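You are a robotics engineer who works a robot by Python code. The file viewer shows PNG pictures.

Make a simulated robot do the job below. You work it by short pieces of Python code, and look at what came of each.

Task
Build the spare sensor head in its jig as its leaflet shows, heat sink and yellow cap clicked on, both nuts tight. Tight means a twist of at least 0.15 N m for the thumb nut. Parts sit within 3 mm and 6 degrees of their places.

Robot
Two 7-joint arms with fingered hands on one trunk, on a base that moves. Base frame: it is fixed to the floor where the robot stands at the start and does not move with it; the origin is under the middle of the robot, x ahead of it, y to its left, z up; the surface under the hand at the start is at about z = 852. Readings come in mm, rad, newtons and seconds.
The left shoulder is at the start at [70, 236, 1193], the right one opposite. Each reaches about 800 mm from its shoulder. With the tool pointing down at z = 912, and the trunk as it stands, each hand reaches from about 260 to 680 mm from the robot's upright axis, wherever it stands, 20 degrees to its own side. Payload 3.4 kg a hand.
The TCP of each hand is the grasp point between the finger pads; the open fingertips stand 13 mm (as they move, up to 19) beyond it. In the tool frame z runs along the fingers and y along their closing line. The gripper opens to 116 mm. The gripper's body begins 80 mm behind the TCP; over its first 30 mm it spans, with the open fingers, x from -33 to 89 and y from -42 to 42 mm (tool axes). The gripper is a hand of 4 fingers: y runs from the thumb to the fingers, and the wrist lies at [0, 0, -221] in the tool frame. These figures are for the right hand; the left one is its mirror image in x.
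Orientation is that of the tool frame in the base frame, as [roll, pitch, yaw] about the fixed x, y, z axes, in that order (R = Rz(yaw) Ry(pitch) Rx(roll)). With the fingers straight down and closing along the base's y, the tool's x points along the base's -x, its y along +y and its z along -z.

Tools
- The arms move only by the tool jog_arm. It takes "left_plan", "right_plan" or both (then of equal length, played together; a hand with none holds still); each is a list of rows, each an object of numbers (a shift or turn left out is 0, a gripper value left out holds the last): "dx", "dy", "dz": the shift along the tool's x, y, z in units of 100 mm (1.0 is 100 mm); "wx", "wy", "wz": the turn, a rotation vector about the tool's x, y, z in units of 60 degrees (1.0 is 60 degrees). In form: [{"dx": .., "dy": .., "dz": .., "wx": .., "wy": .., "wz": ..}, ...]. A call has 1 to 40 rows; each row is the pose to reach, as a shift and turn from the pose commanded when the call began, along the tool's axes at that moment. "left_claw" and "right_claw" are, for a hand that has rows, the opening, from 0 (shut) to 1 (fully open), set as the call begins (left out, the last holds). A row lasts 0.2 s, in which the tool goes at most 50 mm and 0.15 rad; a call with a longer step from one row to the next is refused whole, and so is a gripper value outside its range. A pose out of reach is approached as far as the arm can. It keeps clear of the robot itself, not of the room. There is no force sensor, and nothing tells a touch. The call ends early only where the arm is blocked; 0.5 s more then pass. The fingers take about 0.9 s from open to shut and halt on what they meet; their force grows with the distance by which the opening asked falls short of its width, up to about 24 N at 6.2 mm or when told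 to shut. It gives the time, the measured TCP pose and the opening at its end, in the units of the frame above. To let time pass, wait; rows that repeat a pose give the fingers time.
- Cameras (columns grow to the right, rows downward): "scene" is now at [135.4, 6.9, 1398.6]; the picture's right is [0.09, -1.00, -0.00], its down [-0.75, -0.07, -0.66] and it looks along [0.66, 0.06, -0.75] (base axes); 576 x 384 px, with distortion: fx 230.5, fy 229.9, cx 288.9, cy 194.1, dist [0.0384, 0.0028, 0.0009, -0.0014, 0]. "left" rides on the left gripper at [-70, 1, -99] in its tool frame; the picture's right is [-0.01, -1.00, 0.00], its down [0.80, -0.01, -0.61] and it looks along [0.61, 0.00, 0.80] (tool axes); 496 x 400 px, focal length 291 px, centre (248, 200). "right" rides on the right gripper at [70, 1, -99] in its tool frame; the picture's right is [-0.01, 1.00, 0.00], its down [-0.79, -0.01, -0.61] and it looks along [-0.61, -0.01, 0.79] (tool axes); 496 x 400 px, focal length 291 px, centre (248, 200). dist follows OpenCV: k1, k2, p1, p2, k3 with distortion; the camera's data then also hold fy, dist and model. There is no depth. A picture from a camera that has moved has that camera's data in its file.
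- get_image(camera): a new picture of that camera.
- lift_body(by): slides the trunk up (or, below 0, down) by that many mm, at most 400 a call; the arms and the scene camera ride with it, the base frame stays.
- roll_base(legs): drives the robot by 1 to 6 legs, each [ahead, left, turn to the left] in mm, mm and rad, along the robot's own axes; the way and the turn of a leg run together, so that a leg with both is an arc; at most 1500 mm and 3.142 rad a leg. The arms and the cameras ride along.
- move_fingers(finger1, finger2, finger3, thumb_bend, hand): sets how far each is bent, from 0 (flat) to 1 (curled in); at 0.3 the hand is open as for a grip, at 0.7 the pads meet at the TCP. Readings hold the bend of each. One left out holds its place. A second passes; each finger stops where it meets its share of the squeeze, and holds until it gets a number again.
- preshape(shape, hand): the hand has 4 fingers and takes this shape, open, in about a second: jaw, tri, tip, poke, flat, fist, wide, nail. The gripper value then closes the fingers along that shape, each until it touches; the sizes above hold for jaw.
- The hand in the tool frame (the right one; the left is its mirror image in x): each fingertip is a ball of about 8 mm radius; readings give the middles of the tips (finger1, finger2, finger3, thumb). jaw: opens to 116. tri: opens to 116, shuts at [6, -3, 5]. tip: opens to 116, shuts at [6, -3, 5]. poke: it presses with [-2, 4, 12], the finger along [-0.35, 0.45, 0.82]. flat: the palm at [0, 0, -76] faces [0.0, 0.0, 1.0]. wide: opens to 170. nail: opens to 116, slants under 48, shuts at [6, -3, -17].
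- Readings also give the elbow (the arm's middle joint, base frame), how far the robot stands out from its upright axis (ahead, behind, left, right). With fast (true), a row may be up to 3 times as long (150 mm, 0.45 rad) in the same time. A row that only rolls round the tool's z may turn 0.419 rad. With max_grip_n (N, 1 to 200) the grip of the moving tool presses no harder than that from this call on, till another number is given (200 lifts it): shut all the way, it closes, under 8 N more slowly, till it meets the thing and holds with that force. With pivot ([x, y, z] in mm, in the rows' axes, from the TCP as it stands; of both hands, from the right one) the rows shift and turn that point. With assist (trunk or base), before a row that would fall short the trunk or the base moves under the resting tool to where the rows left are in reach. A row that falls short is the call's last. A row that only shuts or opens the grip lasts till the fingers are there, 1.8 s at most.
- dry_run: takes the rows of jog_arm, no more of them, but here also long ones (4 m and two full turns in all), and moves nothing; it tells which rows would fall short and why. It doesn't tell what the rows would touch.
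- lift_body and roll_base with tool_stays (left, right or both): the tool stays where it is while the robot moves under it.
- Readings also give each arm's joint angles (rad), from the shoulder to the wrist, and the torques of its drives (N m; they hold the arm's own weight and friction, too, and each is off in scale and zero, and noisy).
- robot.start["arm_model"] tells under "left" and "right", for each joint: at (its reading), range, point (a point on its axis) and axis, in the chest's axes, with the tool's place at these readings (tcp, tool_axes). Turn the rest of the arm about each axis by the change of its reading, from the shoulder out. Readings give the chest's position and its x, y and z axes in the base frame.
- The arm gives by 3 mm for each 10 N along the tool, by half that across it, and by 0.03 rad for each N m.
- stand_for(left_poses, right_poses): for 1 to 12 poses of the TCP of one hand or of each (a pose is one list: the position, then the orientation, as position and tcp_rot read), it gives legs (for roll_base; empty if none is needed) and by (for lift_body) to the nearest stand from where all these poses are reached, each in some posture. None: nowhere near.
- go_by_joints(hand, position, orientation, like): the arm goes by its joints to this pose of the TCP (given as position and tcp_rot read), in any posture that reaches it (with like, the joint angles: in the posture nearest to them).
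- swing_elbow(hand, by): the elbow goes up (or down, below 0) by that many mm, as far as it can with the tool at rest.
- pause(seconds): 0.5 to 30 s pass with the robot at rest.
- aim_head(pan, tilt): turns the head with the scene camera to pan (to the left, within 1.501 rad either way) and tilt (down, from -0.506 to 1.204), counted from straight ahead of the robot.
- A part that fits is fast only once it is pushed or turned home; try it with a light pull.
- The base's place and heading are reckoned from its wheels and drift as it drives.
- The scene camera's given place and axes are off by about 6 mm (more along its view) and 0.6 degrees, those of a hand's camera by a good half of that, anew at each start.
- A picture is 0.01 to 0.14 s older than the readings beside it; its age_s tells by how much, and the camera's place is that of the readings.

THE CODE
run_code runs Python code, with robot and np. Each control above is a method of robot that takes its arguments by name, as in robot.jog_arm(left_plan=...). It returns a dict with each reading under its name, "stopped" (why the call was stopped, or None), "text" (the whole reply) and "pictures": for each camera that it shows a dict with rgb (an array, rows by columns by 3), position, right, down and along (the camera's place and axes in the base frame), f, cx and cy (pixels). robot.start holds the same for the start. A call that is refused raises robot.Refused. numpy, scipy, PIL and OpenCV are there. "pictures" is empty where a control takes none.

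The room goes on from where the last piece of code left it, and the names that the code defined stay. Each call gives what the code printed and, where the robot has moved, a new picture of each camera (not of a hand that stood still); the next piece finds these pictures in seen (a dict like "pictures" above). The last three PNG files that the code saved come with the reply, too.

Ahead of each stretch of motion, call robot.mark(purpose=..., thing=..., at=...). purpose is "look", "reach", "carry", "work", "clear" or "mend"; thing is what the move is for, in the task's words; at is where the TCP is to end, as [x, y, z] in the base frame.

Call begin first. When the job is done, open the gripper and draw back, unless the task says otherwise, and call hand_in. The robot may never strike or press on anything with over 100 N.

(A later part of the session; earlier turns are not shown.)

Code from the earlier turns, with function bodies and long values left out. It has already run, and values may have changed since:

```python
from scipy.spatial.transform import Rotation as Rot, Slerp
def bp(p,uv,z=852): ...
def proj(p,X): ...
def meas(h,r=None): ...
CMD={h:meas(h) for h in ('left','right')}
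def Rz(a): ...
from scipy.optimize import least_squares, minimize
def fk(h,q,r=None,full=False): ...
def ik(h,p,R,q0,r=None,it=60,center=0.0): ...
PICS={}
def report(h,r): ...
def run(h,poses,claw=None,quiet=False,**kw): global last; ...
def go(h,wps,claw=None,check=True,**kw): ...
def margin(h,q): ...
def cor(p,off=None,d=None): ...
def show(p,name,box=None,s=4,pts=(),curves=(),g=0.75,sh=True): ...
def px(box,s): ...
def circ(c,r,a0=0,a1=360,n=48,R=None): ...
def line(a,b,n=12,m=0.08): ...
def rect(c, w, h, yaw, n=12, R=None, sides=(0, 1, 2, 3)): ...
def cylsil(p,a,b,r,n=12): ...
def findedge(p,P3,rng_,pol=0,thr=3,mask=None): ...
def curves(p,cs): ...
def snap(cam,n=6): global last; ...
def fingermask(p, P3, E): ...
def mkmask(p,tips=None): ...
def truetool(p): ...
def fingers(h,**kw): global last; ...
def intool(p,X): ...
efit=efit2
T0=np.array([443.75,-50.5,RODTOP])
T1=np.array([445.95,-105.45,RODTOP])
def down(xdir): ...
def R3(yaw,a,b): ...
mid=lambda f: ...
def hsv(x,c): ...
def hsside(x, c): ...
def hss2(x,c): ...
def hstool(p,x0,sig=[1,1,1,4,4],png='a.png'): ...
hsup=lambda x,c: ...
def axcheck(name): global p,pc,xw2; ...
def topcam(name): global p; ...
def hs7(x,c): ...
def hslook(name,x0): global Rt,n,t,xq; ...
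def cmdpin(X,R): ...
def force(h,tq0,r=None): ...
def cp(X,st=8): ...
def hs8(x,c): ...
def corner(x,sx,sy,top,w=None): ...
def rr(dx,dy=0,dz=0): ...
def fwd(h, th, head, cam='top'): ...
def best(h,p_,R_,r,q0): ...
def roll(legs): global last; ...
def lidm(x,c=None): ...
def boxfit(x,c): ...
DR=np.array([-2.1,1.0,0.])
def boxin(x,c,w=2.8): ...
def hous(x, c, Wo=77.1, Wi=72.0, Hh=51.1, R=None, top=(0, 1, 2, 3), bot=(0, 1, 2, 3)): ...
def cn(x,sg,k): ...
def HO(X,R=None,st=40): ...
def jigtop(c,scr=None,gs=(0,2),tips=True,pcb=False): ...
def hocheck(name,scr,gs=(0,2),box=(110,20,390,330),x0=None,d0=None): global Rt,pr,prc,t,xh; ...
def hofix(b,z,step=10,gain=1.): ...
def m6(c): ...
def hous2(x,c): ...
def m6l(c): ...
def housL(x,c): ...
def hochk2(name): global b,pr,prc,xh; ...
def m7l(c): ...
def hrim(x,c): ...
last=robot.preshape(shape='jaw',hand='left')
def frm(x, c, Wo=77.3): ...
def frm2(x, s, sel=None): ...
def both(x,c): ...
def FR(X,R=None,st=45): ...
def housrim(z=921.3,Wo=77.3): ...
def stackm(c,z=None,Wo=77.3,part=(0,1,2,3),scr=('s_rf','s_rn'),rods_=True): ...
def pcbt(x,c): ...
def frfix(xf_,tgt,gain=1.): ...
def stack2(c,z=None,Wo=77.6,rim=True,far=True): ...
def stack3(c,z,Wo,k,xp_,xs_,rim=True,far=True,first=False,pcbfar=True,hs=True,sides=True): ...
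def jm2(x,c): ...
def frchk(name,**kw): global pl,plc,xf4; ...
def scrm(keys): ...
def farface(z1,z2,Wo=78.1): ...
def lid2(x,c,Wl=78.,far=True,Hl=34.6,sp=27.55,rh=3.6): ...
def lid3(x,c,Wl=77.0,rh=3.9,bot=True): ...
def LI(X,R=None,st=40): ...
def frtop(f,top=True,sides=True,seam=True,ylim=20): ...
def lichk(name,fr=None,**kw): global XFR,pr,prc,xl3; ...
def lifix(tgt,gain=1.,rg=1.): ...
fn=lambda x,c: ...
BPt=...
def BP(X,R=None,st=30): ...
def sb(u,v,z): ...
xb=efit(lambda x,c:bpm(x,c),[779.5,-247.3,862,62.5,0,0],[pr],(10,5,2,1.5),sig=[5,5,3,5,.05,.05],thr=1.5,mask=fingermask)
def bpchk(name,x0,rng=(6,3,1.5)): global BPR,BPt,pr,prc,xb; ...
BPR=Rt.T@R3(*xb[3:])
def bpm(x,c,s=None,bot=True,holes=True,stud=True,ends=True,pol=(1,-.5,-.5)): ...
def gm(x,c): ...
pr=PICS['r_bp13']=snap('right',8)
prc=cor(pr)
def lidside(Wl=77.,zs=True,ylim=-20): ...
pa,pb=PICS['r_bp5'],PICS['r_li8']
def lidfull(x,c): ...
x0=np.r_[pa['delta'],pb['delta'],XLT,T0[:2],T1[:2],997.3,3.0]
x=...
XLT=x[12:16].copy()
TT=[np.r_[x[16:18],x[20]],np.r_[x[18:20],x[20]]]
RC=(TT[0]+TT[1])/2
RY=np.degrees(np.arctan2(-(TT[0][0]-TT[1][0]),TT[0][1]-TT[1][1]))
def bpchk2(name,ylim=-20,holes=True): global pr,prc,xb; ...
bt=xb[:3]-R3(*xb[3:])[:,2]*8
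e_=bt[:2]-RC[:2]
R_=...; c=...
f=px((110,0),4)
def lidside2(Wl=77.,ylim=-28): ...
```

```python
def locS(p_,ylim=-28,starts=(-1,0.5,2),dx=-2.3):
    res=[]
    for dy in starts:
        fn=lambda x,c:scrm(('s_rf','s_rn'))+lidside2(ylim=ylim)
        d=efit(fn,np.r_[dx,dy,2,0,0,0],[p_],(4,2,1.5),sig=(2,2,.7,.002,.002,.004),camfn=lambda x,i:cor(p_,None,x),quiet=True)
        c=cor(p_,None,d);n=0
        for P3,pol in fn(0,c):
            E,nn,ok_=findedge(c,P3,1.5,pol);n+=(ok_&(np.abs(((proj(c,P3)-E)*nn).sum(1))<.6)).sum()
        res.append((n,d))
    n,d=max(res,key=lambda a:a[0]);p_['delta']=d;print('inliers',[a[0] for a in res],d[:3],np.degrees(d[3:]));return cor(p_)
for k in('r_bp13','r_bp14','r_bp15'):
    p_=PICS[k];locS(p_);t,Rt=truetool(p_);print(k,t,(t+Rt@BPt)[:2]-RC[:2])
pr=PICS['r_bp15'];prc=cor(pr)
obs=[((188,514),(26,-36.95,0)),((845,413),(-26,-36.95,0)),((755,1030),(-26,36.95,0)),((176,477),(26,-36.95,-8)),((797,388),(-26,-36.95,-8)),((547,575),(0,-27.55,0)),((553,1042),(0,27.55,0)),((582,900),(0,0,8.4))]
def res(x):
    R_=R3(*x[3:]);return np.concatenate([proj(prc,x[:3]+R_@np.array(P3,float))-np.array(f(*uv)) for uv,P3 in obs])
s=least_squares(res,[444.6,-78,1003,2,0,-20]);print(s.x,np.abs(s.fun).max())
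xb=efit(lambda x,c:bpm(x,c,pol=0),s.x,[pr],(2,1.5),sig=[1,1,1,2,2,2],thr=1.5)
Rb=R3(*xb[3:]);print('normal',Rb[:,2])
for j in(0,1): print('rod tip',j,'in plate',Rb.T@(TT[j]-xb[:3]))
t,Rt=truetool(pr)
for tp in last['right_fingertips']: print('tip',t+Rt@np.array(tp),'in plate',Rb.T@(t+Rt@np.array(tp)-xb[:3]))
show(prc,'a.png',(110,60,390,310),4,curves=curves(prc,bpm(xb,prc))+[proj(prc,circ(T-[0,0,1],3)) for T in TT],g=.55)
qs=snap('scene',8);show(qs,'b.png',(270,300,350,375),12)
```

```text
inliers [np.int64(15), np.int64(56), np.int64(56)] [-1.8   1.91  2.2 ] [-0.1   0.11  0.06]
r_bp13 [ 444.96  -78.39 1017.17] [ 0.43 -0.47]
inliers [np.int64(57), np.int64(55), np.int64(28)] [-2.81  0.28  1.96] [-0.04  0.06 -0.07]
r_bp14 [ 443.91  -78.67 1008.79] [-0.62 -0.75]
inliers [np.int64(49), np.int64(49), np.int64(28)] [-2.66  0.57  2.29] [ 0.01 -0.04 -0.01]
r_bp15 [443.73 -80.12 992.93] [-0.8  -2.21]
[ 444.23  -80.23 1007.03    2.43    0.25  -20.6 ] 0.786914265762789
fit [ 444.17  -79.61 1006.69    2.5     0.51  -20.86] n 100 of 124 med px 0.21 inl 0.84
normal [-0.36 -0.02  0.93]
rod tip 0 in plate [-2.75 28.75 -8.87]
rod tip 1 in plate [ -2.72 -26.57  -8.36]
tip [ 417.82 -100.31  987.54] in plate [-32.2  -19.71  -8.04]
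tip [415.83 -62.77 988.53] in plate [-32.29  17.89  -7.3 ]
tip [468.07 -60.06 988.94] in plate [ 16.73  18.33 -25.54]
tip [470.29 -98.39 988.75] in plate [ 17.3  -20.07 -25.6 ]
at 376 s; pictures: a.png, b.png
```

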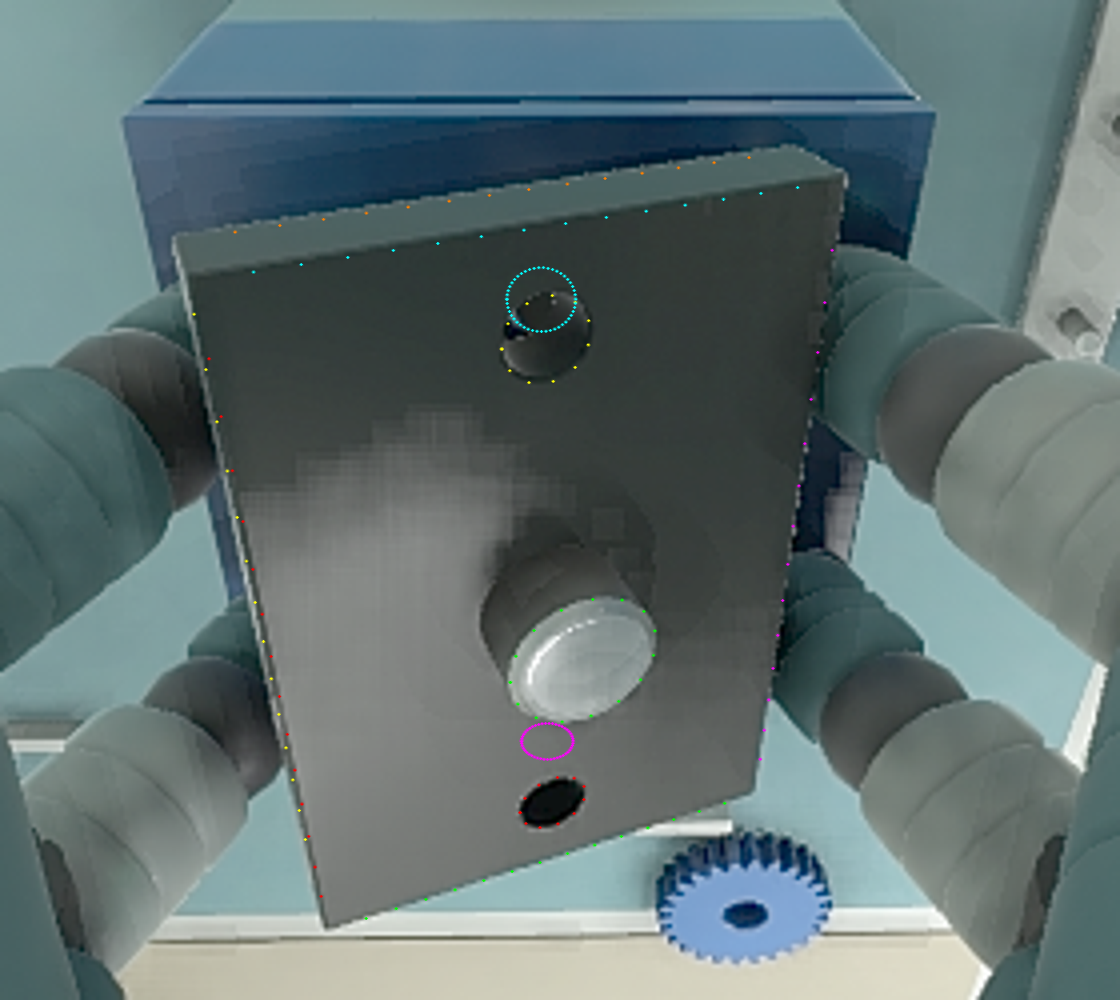

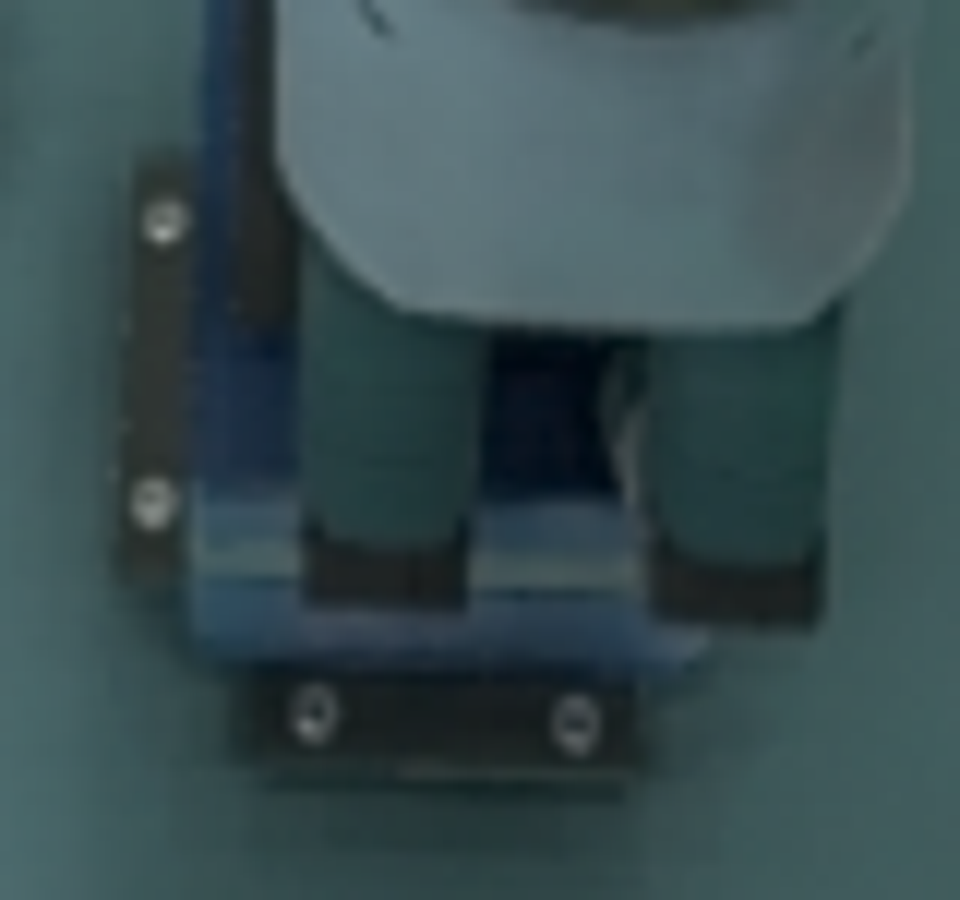

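```python
def tiltchk(name,guess,rng=(4,2,1.5)):
    global pr,prc,xb
    if name: pr=PICS['r_'+name]=snap('right',8);pr['key']='R';mkmask(pr)
    prc=locS(pr,ylim=-28,starts=(-1,0.5,2))
    xb=efit(lambda x,c:bpm(x,c,pol=0),guess,[pr],rng,sig=[2,2,2,3,3,5],thr=1.5)
    Rb=R3(*xb[3:]);t,Rt=truetool(pr);print('tool',t,'mouth vs rods',xb[:3]-8*Rb[:,2]-RC)
    for j in(0,1): print('rod tip',j,'in plate',Rb.T@(TT[j]-xb[:3]))
    show(prc,'a.png',(110,60,390,310),4,curves=curves(prc,bpm(xb,prc)),g=.55)
robot.mark(purpose='mend',thing='black plate',at=[444,-79,990])
c,R_=CMD['right']
go('right',[(c+[-2.4,1.2,0],R_,1.4)],check=False)
tiltchk('bp16',xb+[-2.4,1.2,0,0,0,0],(6,3,1.5))
```

```text
t=376.6 right pos [445.  -79.7 991.4] d_cmd [ 2.93 -1.78  2.1 ] rot err(deg) [-0.21 -0.18 -0.01] w=39.2 stopped=None
inliers [np.int64(48), np.int64(48), np.int64(29)] [-1.98  0.46  1.78] [-0.03  0.06  0.07]
fit [ 443.31  -78.9  1006.02    2.77    0.29  -20.55] n 97 of 124 med px 0.19 inl 0.81
tool [442.21 -79.17 992.13] mouth vs rods [ 1.49 -0.31  0.87]
rod tip 0 in plate [-1.53 28.03 -8.5 ]
rod tip 1 in plate [ -1.83 -27.29  -8.09]
at 377 s; pictures: scene, a.png
```

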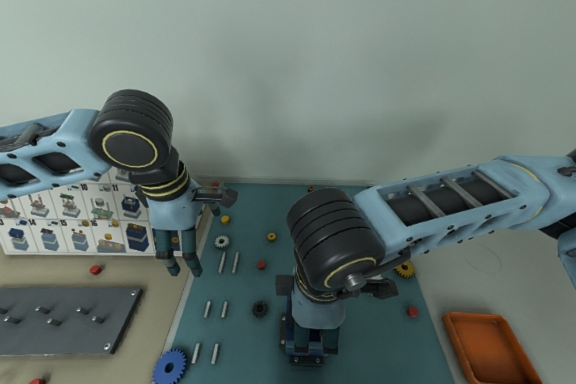

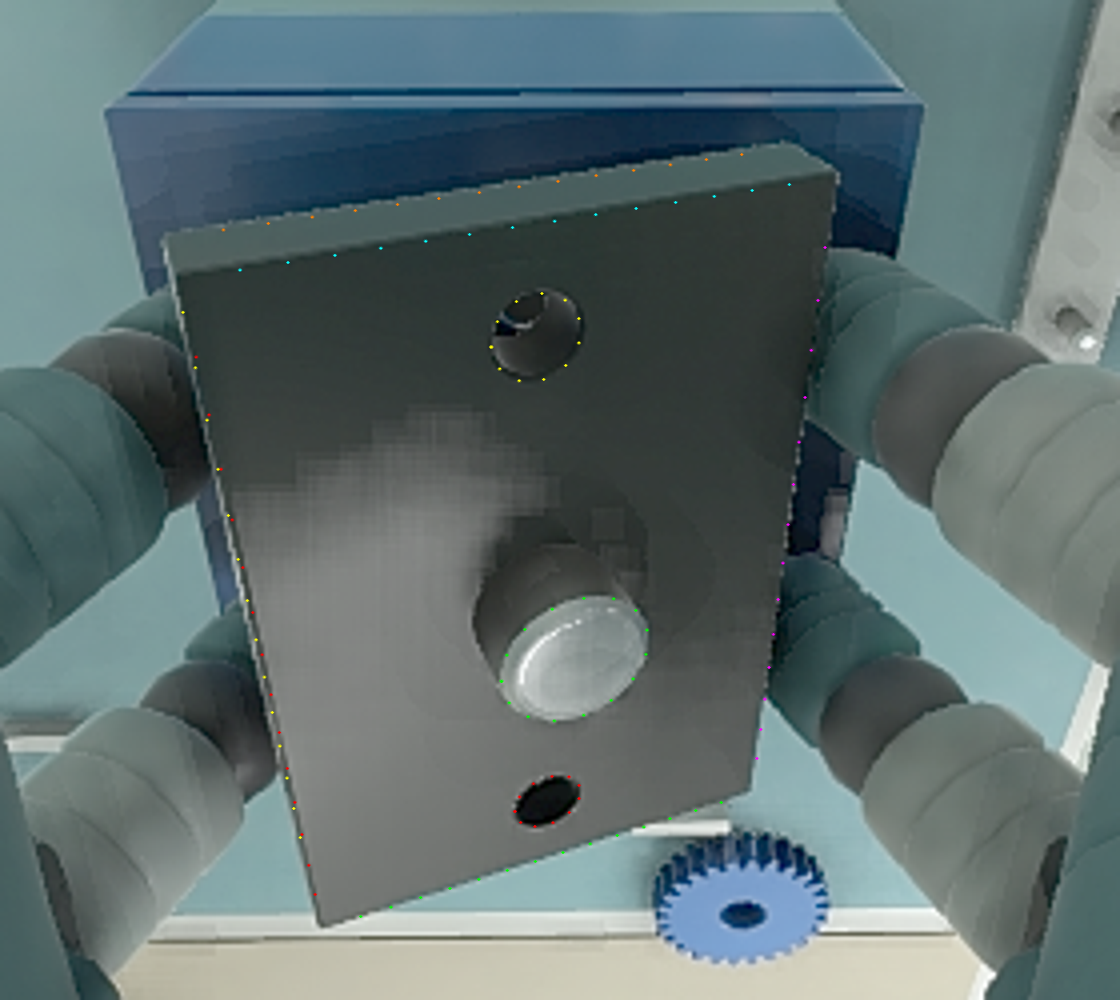

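```python
c,R_=CMD['right']
go('right',[(c+[-2.0,.25,0.3],R_,1.1)],check=False)
tiltchk('bp17',xb+[-1.5,.2,0,0,0,0],(6,3,1.5));print(last['right_fingertips'])
```

```text
t=377.6 right pos [443.1 -80.  990.3] d_cmd [ 3.03 -2.33  0.7 ] rot err(deg) [-0.27 -0.19 -0.01] w=39.2 stopped=None
inliers [np.int64(53), np.int64(53), np.int64(29)] [-2.68  1.    1.52] [-0.05 -0.   -0.08]
fit [ 441.74  -78.18 1003.19    2.33   -0.04  -25.83] n 102 of 124 med px 0.29 inl 0.78
tool [440.29 -78.77 992.16] mouth vs rods [ 0.6   0.38 -1.68]
rod tip 0 in plate [ 0.19 27.31 -6.21]
rod tip 1 in plate [  0.17 -28.02  -6.24]
[[19.1, 26.7, 5.5], [-19.5, 28.0, 4.4], [-18.6, -28.3, 3.7], [18.4, -27.2, 3.4]]
at 378 s; pictures: scene, a.png
```

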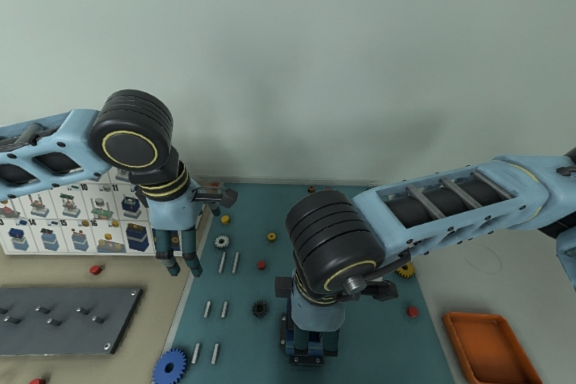

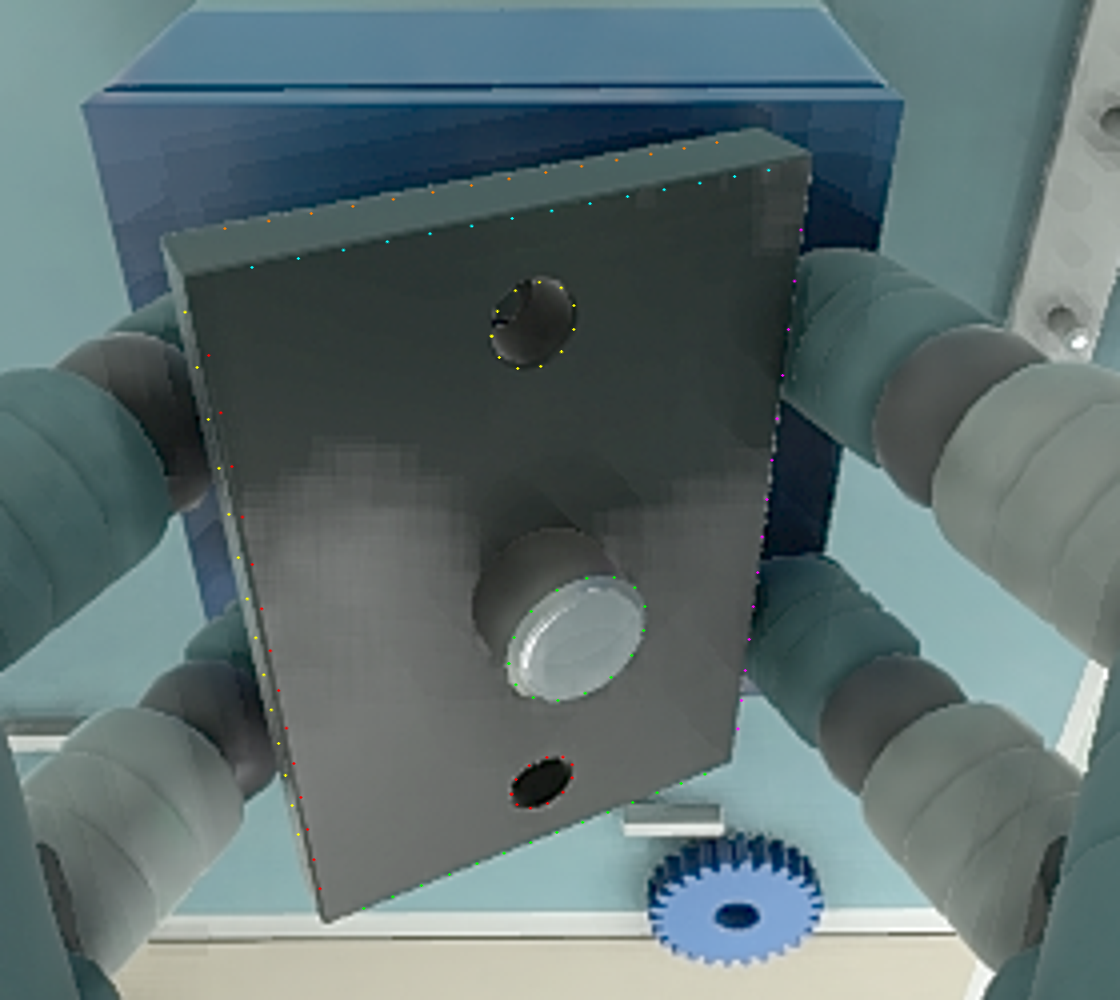

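```python
print(last['right_bend'])
fingers('right',finger3=0.48,thumb_bend=0.48)
tiltchk('bp18',xb,(6,3,1.5))
```

```text
[0.57, 0.57, 0.57, 0.56]
t=379.1 right pos [442.9 -79.9 990.3] d_cmd [ 2.83 -2.23  0.7 ] rot err(deg) [-0.1  -0.01 -0.12] w=51.3 stopped=None
[0.56, 0.56, 0.48, 0.49] [[18.6, 28.2, 5.1], [-19.5, 28.0, 4.4], [-19.4, -39.9, 4.2], [19.0, -39.2, 5.4]]
inliers [np.int64(54), np.int64(54), np.int64(54)] [-2.79  0.86  1.38] [0.02 0.07 0.01]
fit [ 442.12  -78.18 1000.69    4.19   -0.33  -27.26] n 31 of 124 med px 0.26 inl 0.58
tool [439.76 -78.78 992.09] mouth vs rods [ 1.14  0.47 -4.09]
rod tip 0 in plate [ 1.7  27.24 -4.1 ]
rod tip 1 in plate [ -0.04 -28.05  -3.56]
at 379 s; pictures: scene, right, a.png
```

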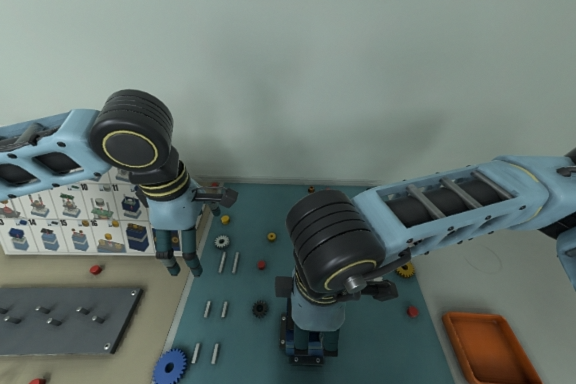

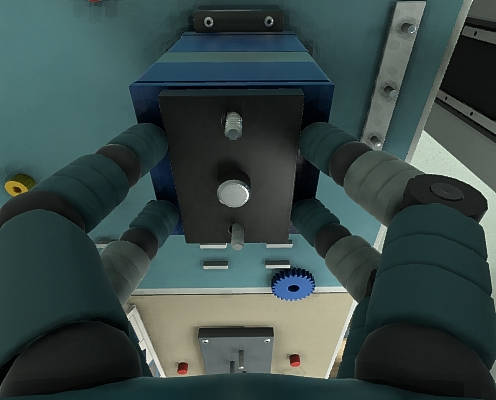

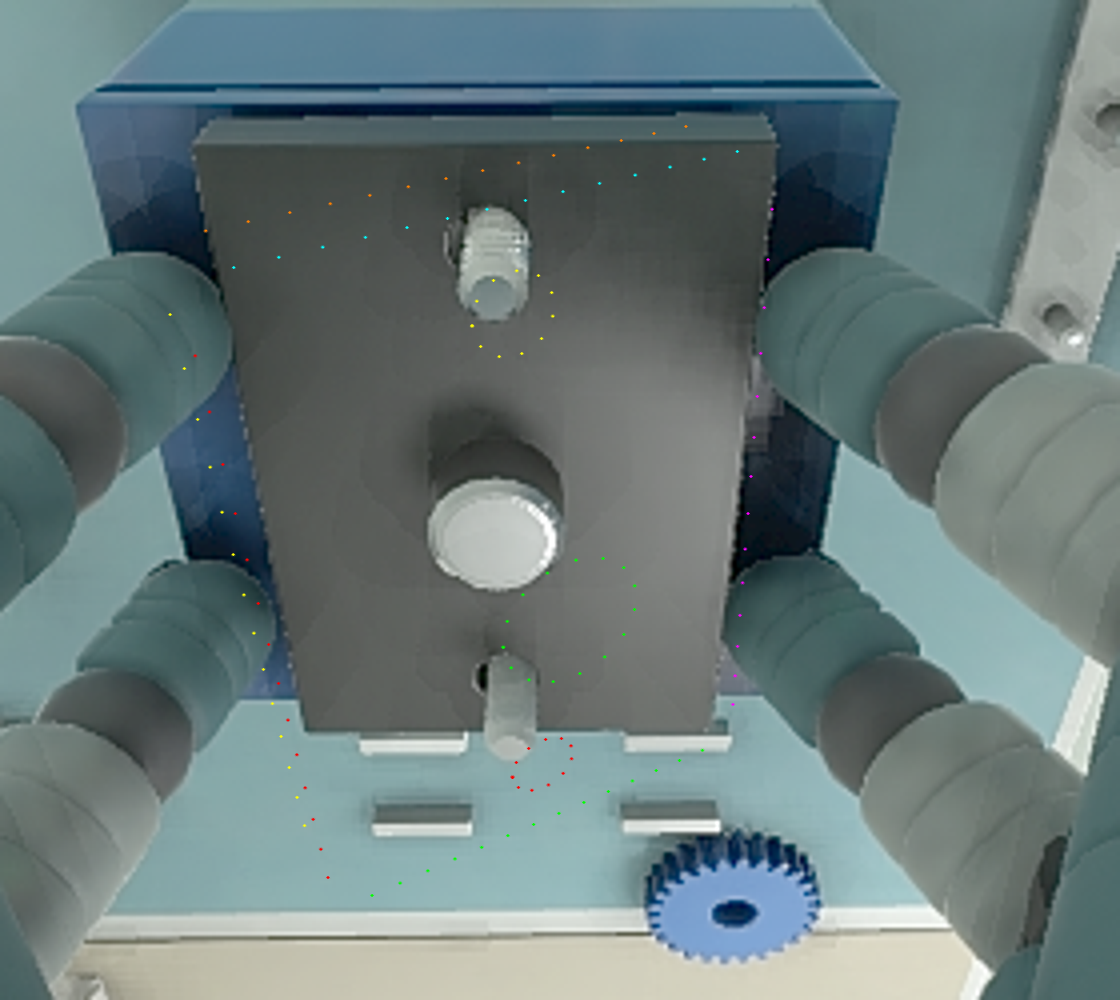

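```python
xb=efit(lambda x,c:bpm(x,c,pol=0,holes=False),[445.3,-78.3,986.2,2.3,0,0],[pr],(4,2,1.5),sig=[2,2,2,3,3,3],thr=1.5,mask=fingermask)
show(prc,'a.png',(110,60,390,310),4,curves=curves(prc,bpm(xb,prc,holes=False)),g=.55)
show(prc,'b.png',(215,105,250,145),24,g=.9)
show(cor(PICS['r_ho8']),'c.png',(10,200,120,300),9,g=.9)
```

```text
fit [445.71 -79.59 987.56   1.65   1.75  -2.28] n 50 of 86 med px 0.17 inl 0.66
at 379 s; pictures: a.png, b.png, c.png
```

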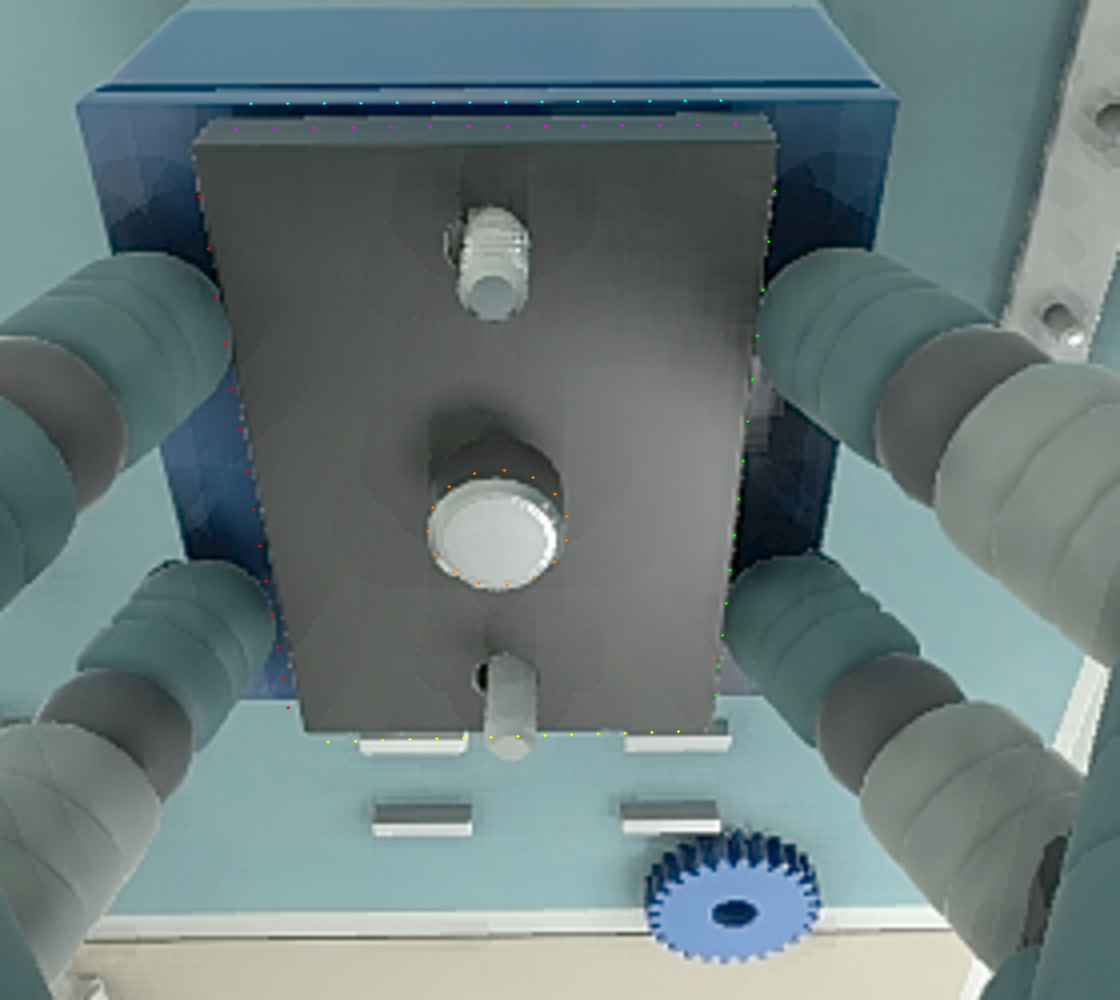

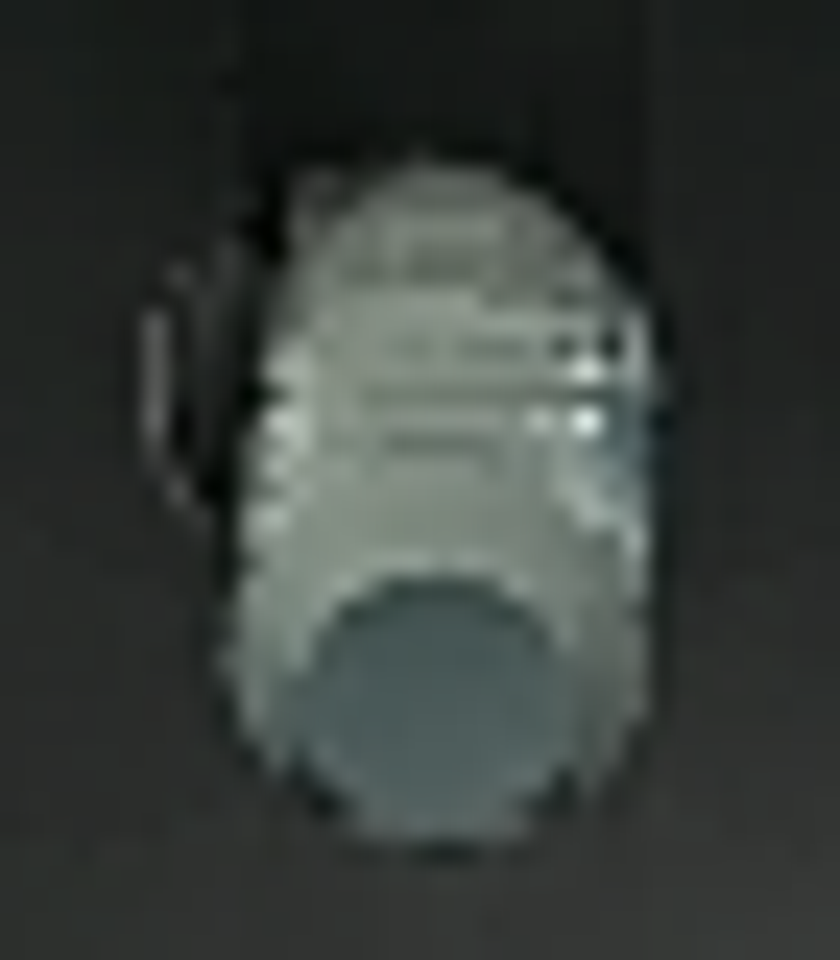

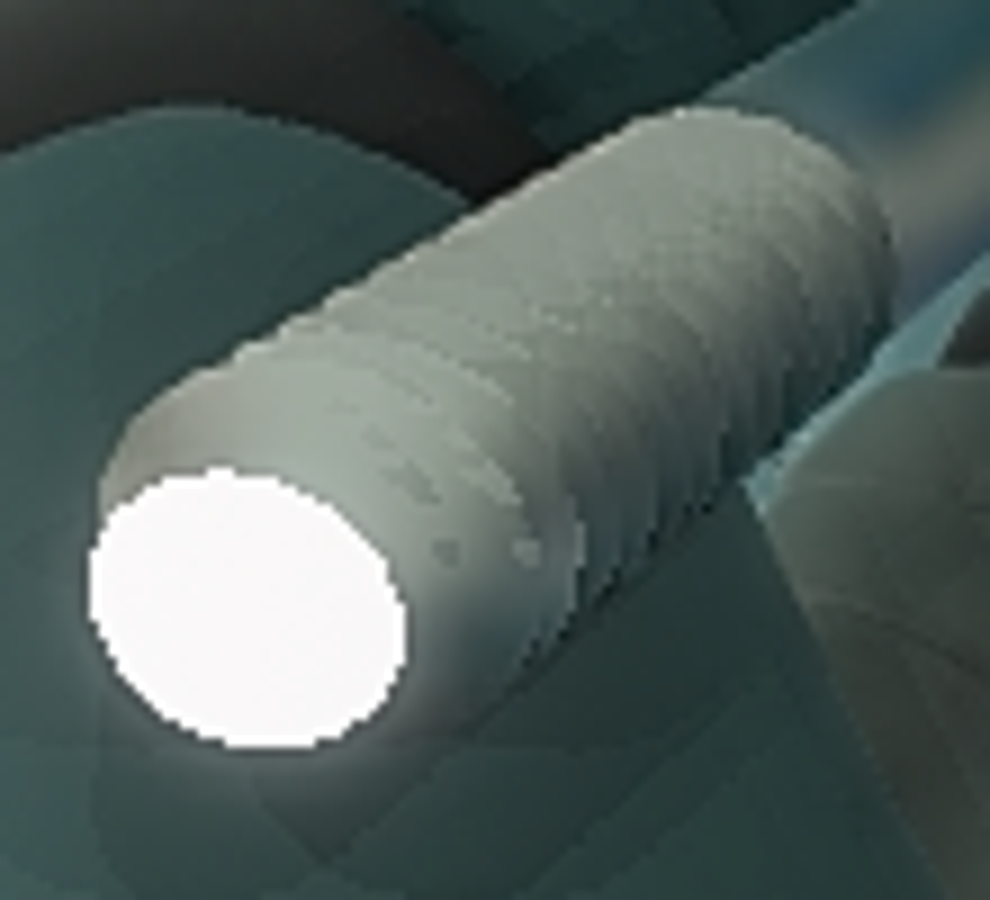

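```python
f=px((110,60),4)
obs=[((196,146),(26,-36.95,0)),((777,141),(-26,-36.95,0)),((712,730),(-26,36.95,0)),((303,730),(26,36.95,0)),((210,120),(26,-36.95,-8)),((768,116),(-26,-36.95,-8)),((495,533),(0,0,8.4))]
s=least_squares(res,[444.6,-78,987,2,0,0]);print(s.x,np.abs(s.fun).max())
xb=efit(lambda x,c:bpm(x,c,pol=0,holes=False),s.x,[pr],(2,1.5),sig=[1,1,1,2,2,2],thr=1.5,mask=fingermask)
show(prc,'a.png',(110,60,390,310),4,curves=curves(prc,bpm(xb,prc,holes=False)),g=.55)
```

```text
[445.64 -77.81 985.7    2.16   0.13   0.24] 0.9020057845904716
fit [445.66 -77.38 985.52   2.06   0.45   0.4 ] n 50 of 86 med px 0.23 inl 0.8
at 379 s; pictures: a.png
```

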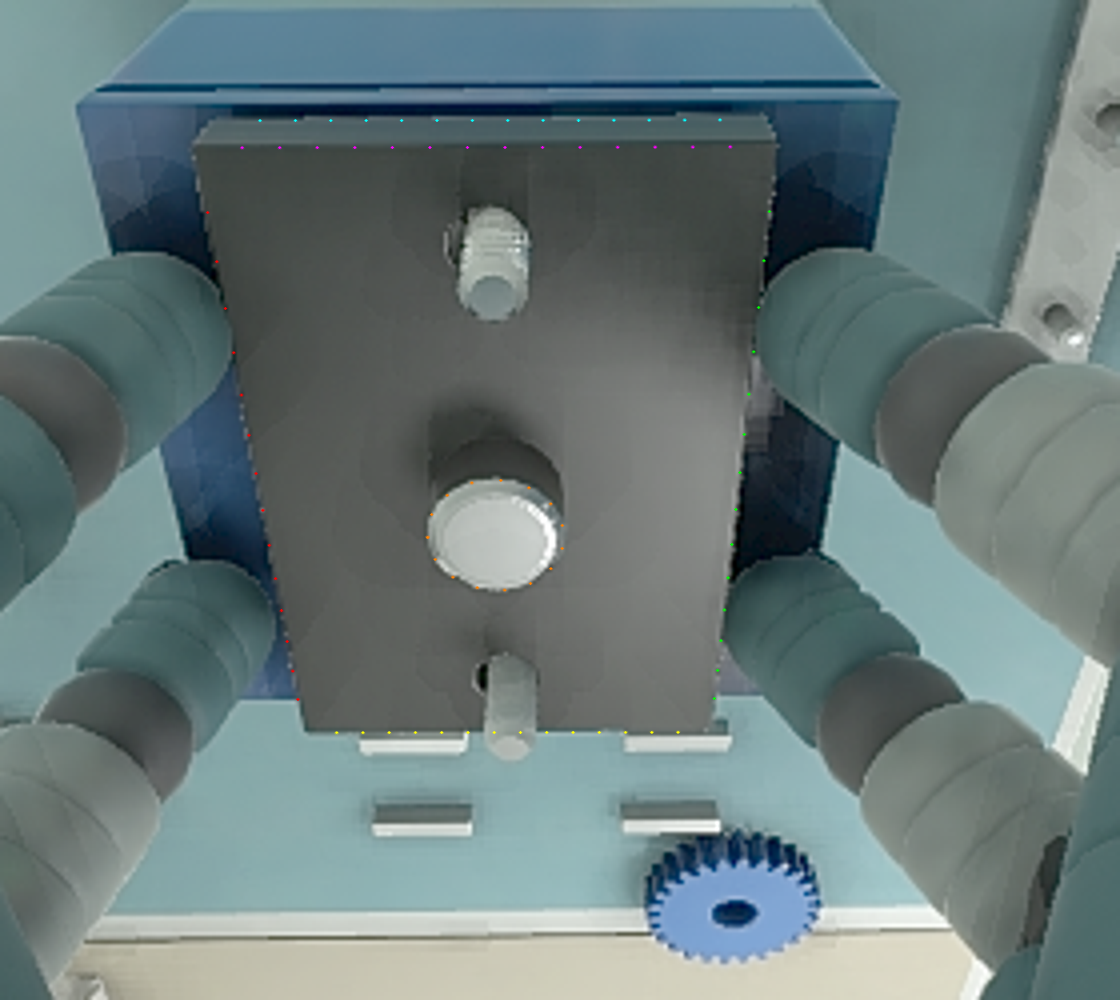

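```python
XBP=np.array([445.65,-77.7,985.7,2.15])
q0=np.array(last['right_joint angles']);ql=np.array(last['left_joint angles']);print(q0,ql,last['chest position'],last['trunk travel left (down, up)'])
def eul(R): return [float(v) for v in Rot.from_matrix(R).as_euler('xyz')]
NR=np.array([342.5,-355,866.])-DR
for az in(0,-45,-90):
    R_=down(az);p_=NR-R_@[-19,0,0]
    print(az,robot.stand_for(right_poses=[[*map(float,p_),*eul(R_)]])['text'][:200])
    for dx,dz in[(0,80),(0,140),(0,200),(-60,100),(-120,0),(-140,0)]:
        r_=rr(dx,0,dz);q=q0
        for w in np.linspace(0,1,5)[1:]: q,ep,ea=ik('right',(1-w)*np.array([447+dx,-130,1040+dz])+w*p_,R_,q,r_,it=60,center=.05)
        print('  ',dx,dz,q.round(2),round(ep+300*ea,1),round(margin('right',q),2),fk('right',q,r_,True)[2][3].round())
show(cor(PICS['l_fr1']),'a.png',(375,0,450,50),12)
show(cor(PICS['r_bp13']),'b.png',(15,150,65,195),16)
show(cor(PICS['l_fr2']),'c.png',(320,255,390,320),12)
```

```text
[ 1.58  0.37 -1.48  2.35 -1.49  1.63  1.94] [ 1.56  1.09 -1.34  2.33  1.71 -1.73  1.28] [204.9, -58.7, 1187.6] [-693.0, 247.0]
0 legs: []
by: 200.0
   0 80 [ 0.64  1.75 -1.73  2.49 -2.55  0.97 -0.4 ] 89.0 0.02 [ 256. -569. 1282.]
   0 140 [ 0.41  1.54 -1.62  2.4  -2.68  0.91 -0.3 ] 0.0 0.12 [ 286. -567. 1293.]
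   0 200 [ 0.08  1.36 -1.34  2.18 -2.74  0.87 -0.32] 0.0 0.12 [ 286. -556. 1304.]
   -60 100 [ 0.71  1.56 -1.63  2.42 -2.36  1.02 -0.48] 0.0 0.09 [ 232. -568. 1263.]
   -120 0 [ 1.14  1.62 -1.59  2.49 -1.92  1.29 -0.65] 0.0 0.03 [ 167. -569. 1181.]
   -140 0 [ 1.18  1.56 -1.59  2.42 -1.89  1.31 -0.67] 0.0 0.1 [ 162. -568. 1175.]
-45 legs: []
by: 200.0
   0 80 [ 0.67  1.81 -1.79  2.49 -2.54  0.91  0.34] 82.9 0.02 [ 244. -567. 1294.]
   0 140 [ 0.44  1.59 -1.66  2.39 -2.68  0.86  0.47] 0.0 0.12 [ 280. -568. 1305.]
   0 200 [-0.02  1.39 -1.25  2.17 -2.74  0.82  0.45] 0.0 0.12 [ 280. -559. 1313.]
   -60 100 [ 0.68  1.61 -1.62  2.42 -2.35  0.98  0.27] 0.0 0.09 [ 222. -569. 1274.]
   -120 0 [ 1.12  1.68 -1.57  2.49 -1.91  1.26  0.08] 0.0 0.02 [ 151. -570. 1189.]
   -140 0 [ 1.16  1.61 -1.58  2.42 -1.88  1.29  0.07] 0.0 0.09 [ 148. -569. 1181.]
-90 legs: []
by: 200.0
   0 80 [ 0.73  1.87 -1.9   2.49 -2.59  0.88  1.1 ] 93.8 0.02 [ 230. -564. 1302.]
   0 140 [ 0.49  1.62 -1.77  2.4  -2.74  0.83  1.28] 0.0 0.11 [ 275. -569. 1312.]
   0 200 [-0.26  1.41 -1.05  2.18 -2.78  0.8   1.23] 0.0 0.08 [ 268. -560. 1317.]
   -60 100 [ 0.65  1.66 -1.63  2.44 -2.39  0.94  1.06] 0.0 0.07 [ 214. -569. 1283.]
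   -120 0 [ 1.08  1.74 -1.56  2.49 -1.92  1.23  0.84] 22.3 0.02 [ 136. -569. 1197.]
   -140 0 [ 1.13  1.67 -1.57  2.46 -1.89  1.26  0.84] 0.0 0.05 [ 133. -570. 1188.]
at 379 s; pictures: scene, a.png, b.png, c.png
```

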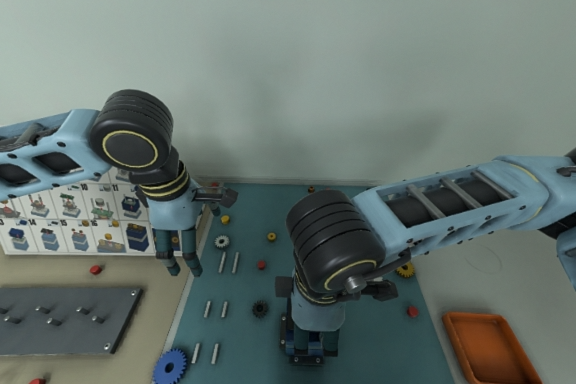

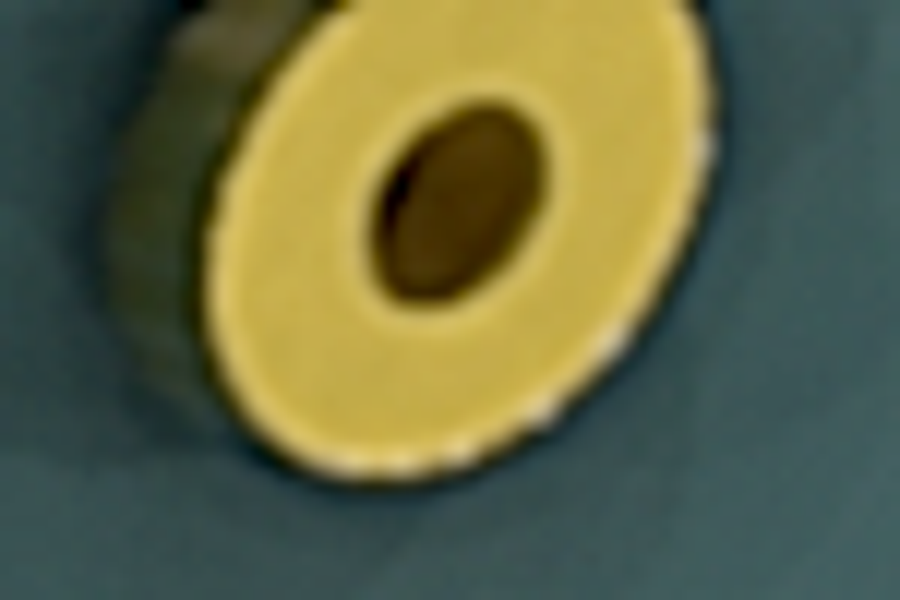

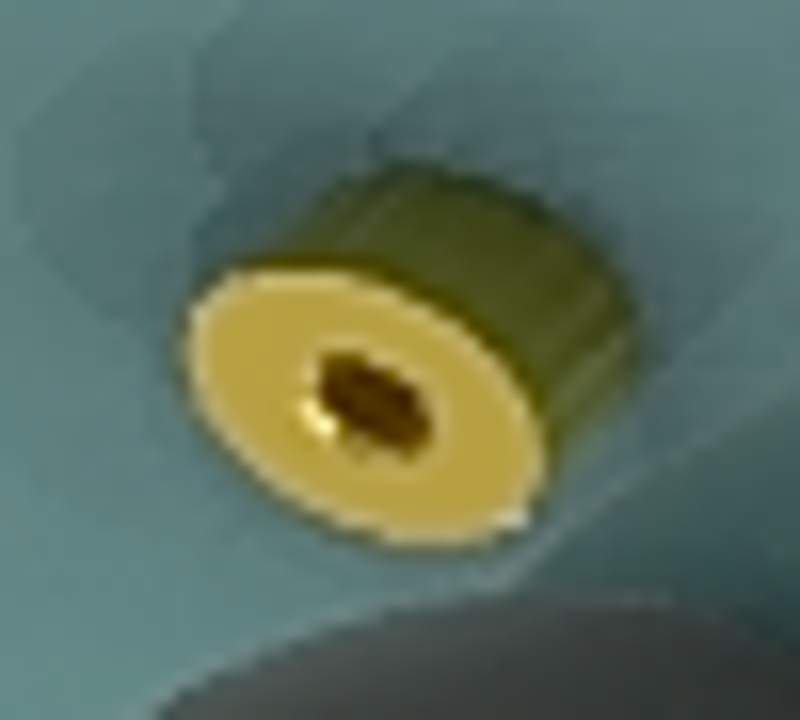

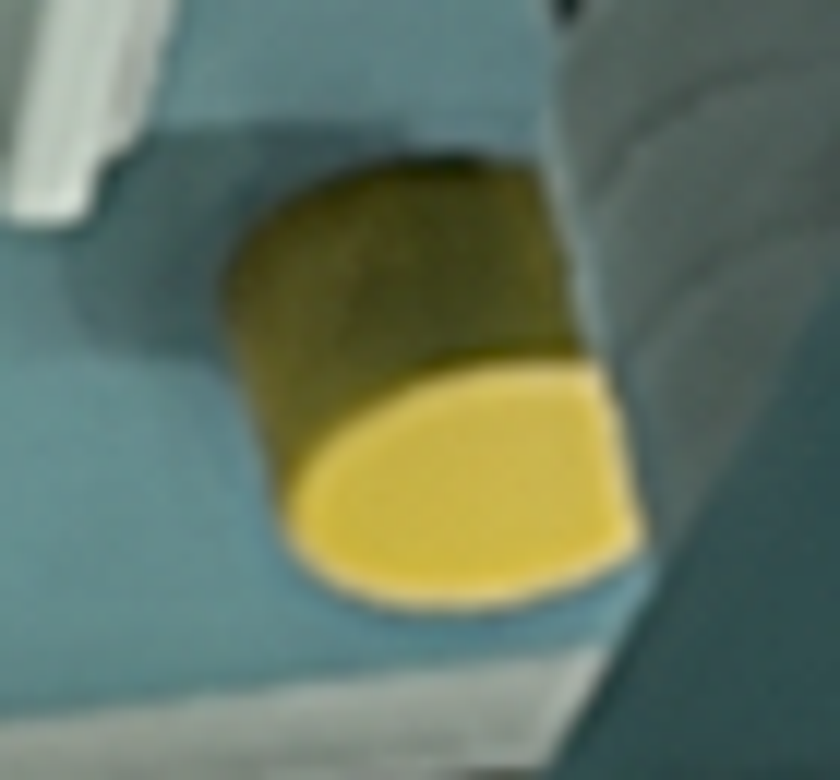

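```python
robot.mark(purpose='clear',thing='black plate',at=[445,-79,1030])
c,R_=CMD['right']
run('right',[(c+[2,0,0],R_),(c+[4,0,8],R_),(c+[4,0,30],R_)],claw=0.6,max_grip_n=5)
pr=PICS['r_bp19']=snap('right',8);pr['key']='R';mkmask(pr)
robot.mark(purpose='reach',thing='thumb nut',at=[360,-367,866])
b0={h:meas(h,last) for h in('left','right')};C0={h:CMD[h] for h in CMD};ch0=np.array(last['chest position'])
last=robot.lift_body(by=170)
print({h:meas(h,last)[0]-b0[h][0] for h in b0},np.array(last['chest position'])-ch0,last['stopped'])
for h in CMD: CMD[h]=(C0[h][0]+[0,0,170],C0[h][1]);report(h,last)
qs=PICS['s15']=snap('scene',8);qs['delta']=np.r_[DR,0,0,0];qsc=cor(qs);show(qsc,'a.png',None,2)
show(pr,'b.png',(130,0,370,240),4)
q10=cor(PICS['s10'])
for uv in[(433,285),(483,285),(455,345),(515,346),(461,376)]: print(uv,bp(q10,uv,885),bp(q10,uv,853))
```

```text
t=380.4 right pos [ 447.2  -79.  1020.1] d_cmd [ 3.13 -1.33  0.5 ] rot err(deg) [-0.1  -0.01 -0.12] w=69.2 stopped=None
{'left': array([ -0.1,   1.1, 169. ]), 'right': array([  0.7,   0.9, 168.9])} [ -0.5  -0.8 170.5] None
t=382.8 left pos [ 547.6  130.9 1190.4] d_cmd [-0.4  0.9 -0.1] rot err(deg) [-0.29 -0.3   0.06] w=105.3 stopped=None
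t=382.8 right pos [ 447.9  -78.1 1189. ] d_cmd [ 3.83 -0.43 -0.6 ] rot err(deg) [-0.11  0.11 -0.12] w=69.2 stopped=None
(433, 285) [ 489.69 -347.2   885.  ] [ 503.01 -365.81  853.  ]
(483, 285) [ 499.71 -451.34  885.  ] [ 513.67 -476.49  853.  ]
(455, 345) [ 382.71 -348.01  885.  ] [ 389.32 -366.68  853.  ]
(515, 346) [ 392.66 -452.44  885.  ] [ 399.89 -477.67  853.  ]
(461, 376) [ 338.84 -339.12  885.  ] [ 342.69 -357.22  853.  ]
at 383 s; pictures: scene, right, left, a.png, b.png
```

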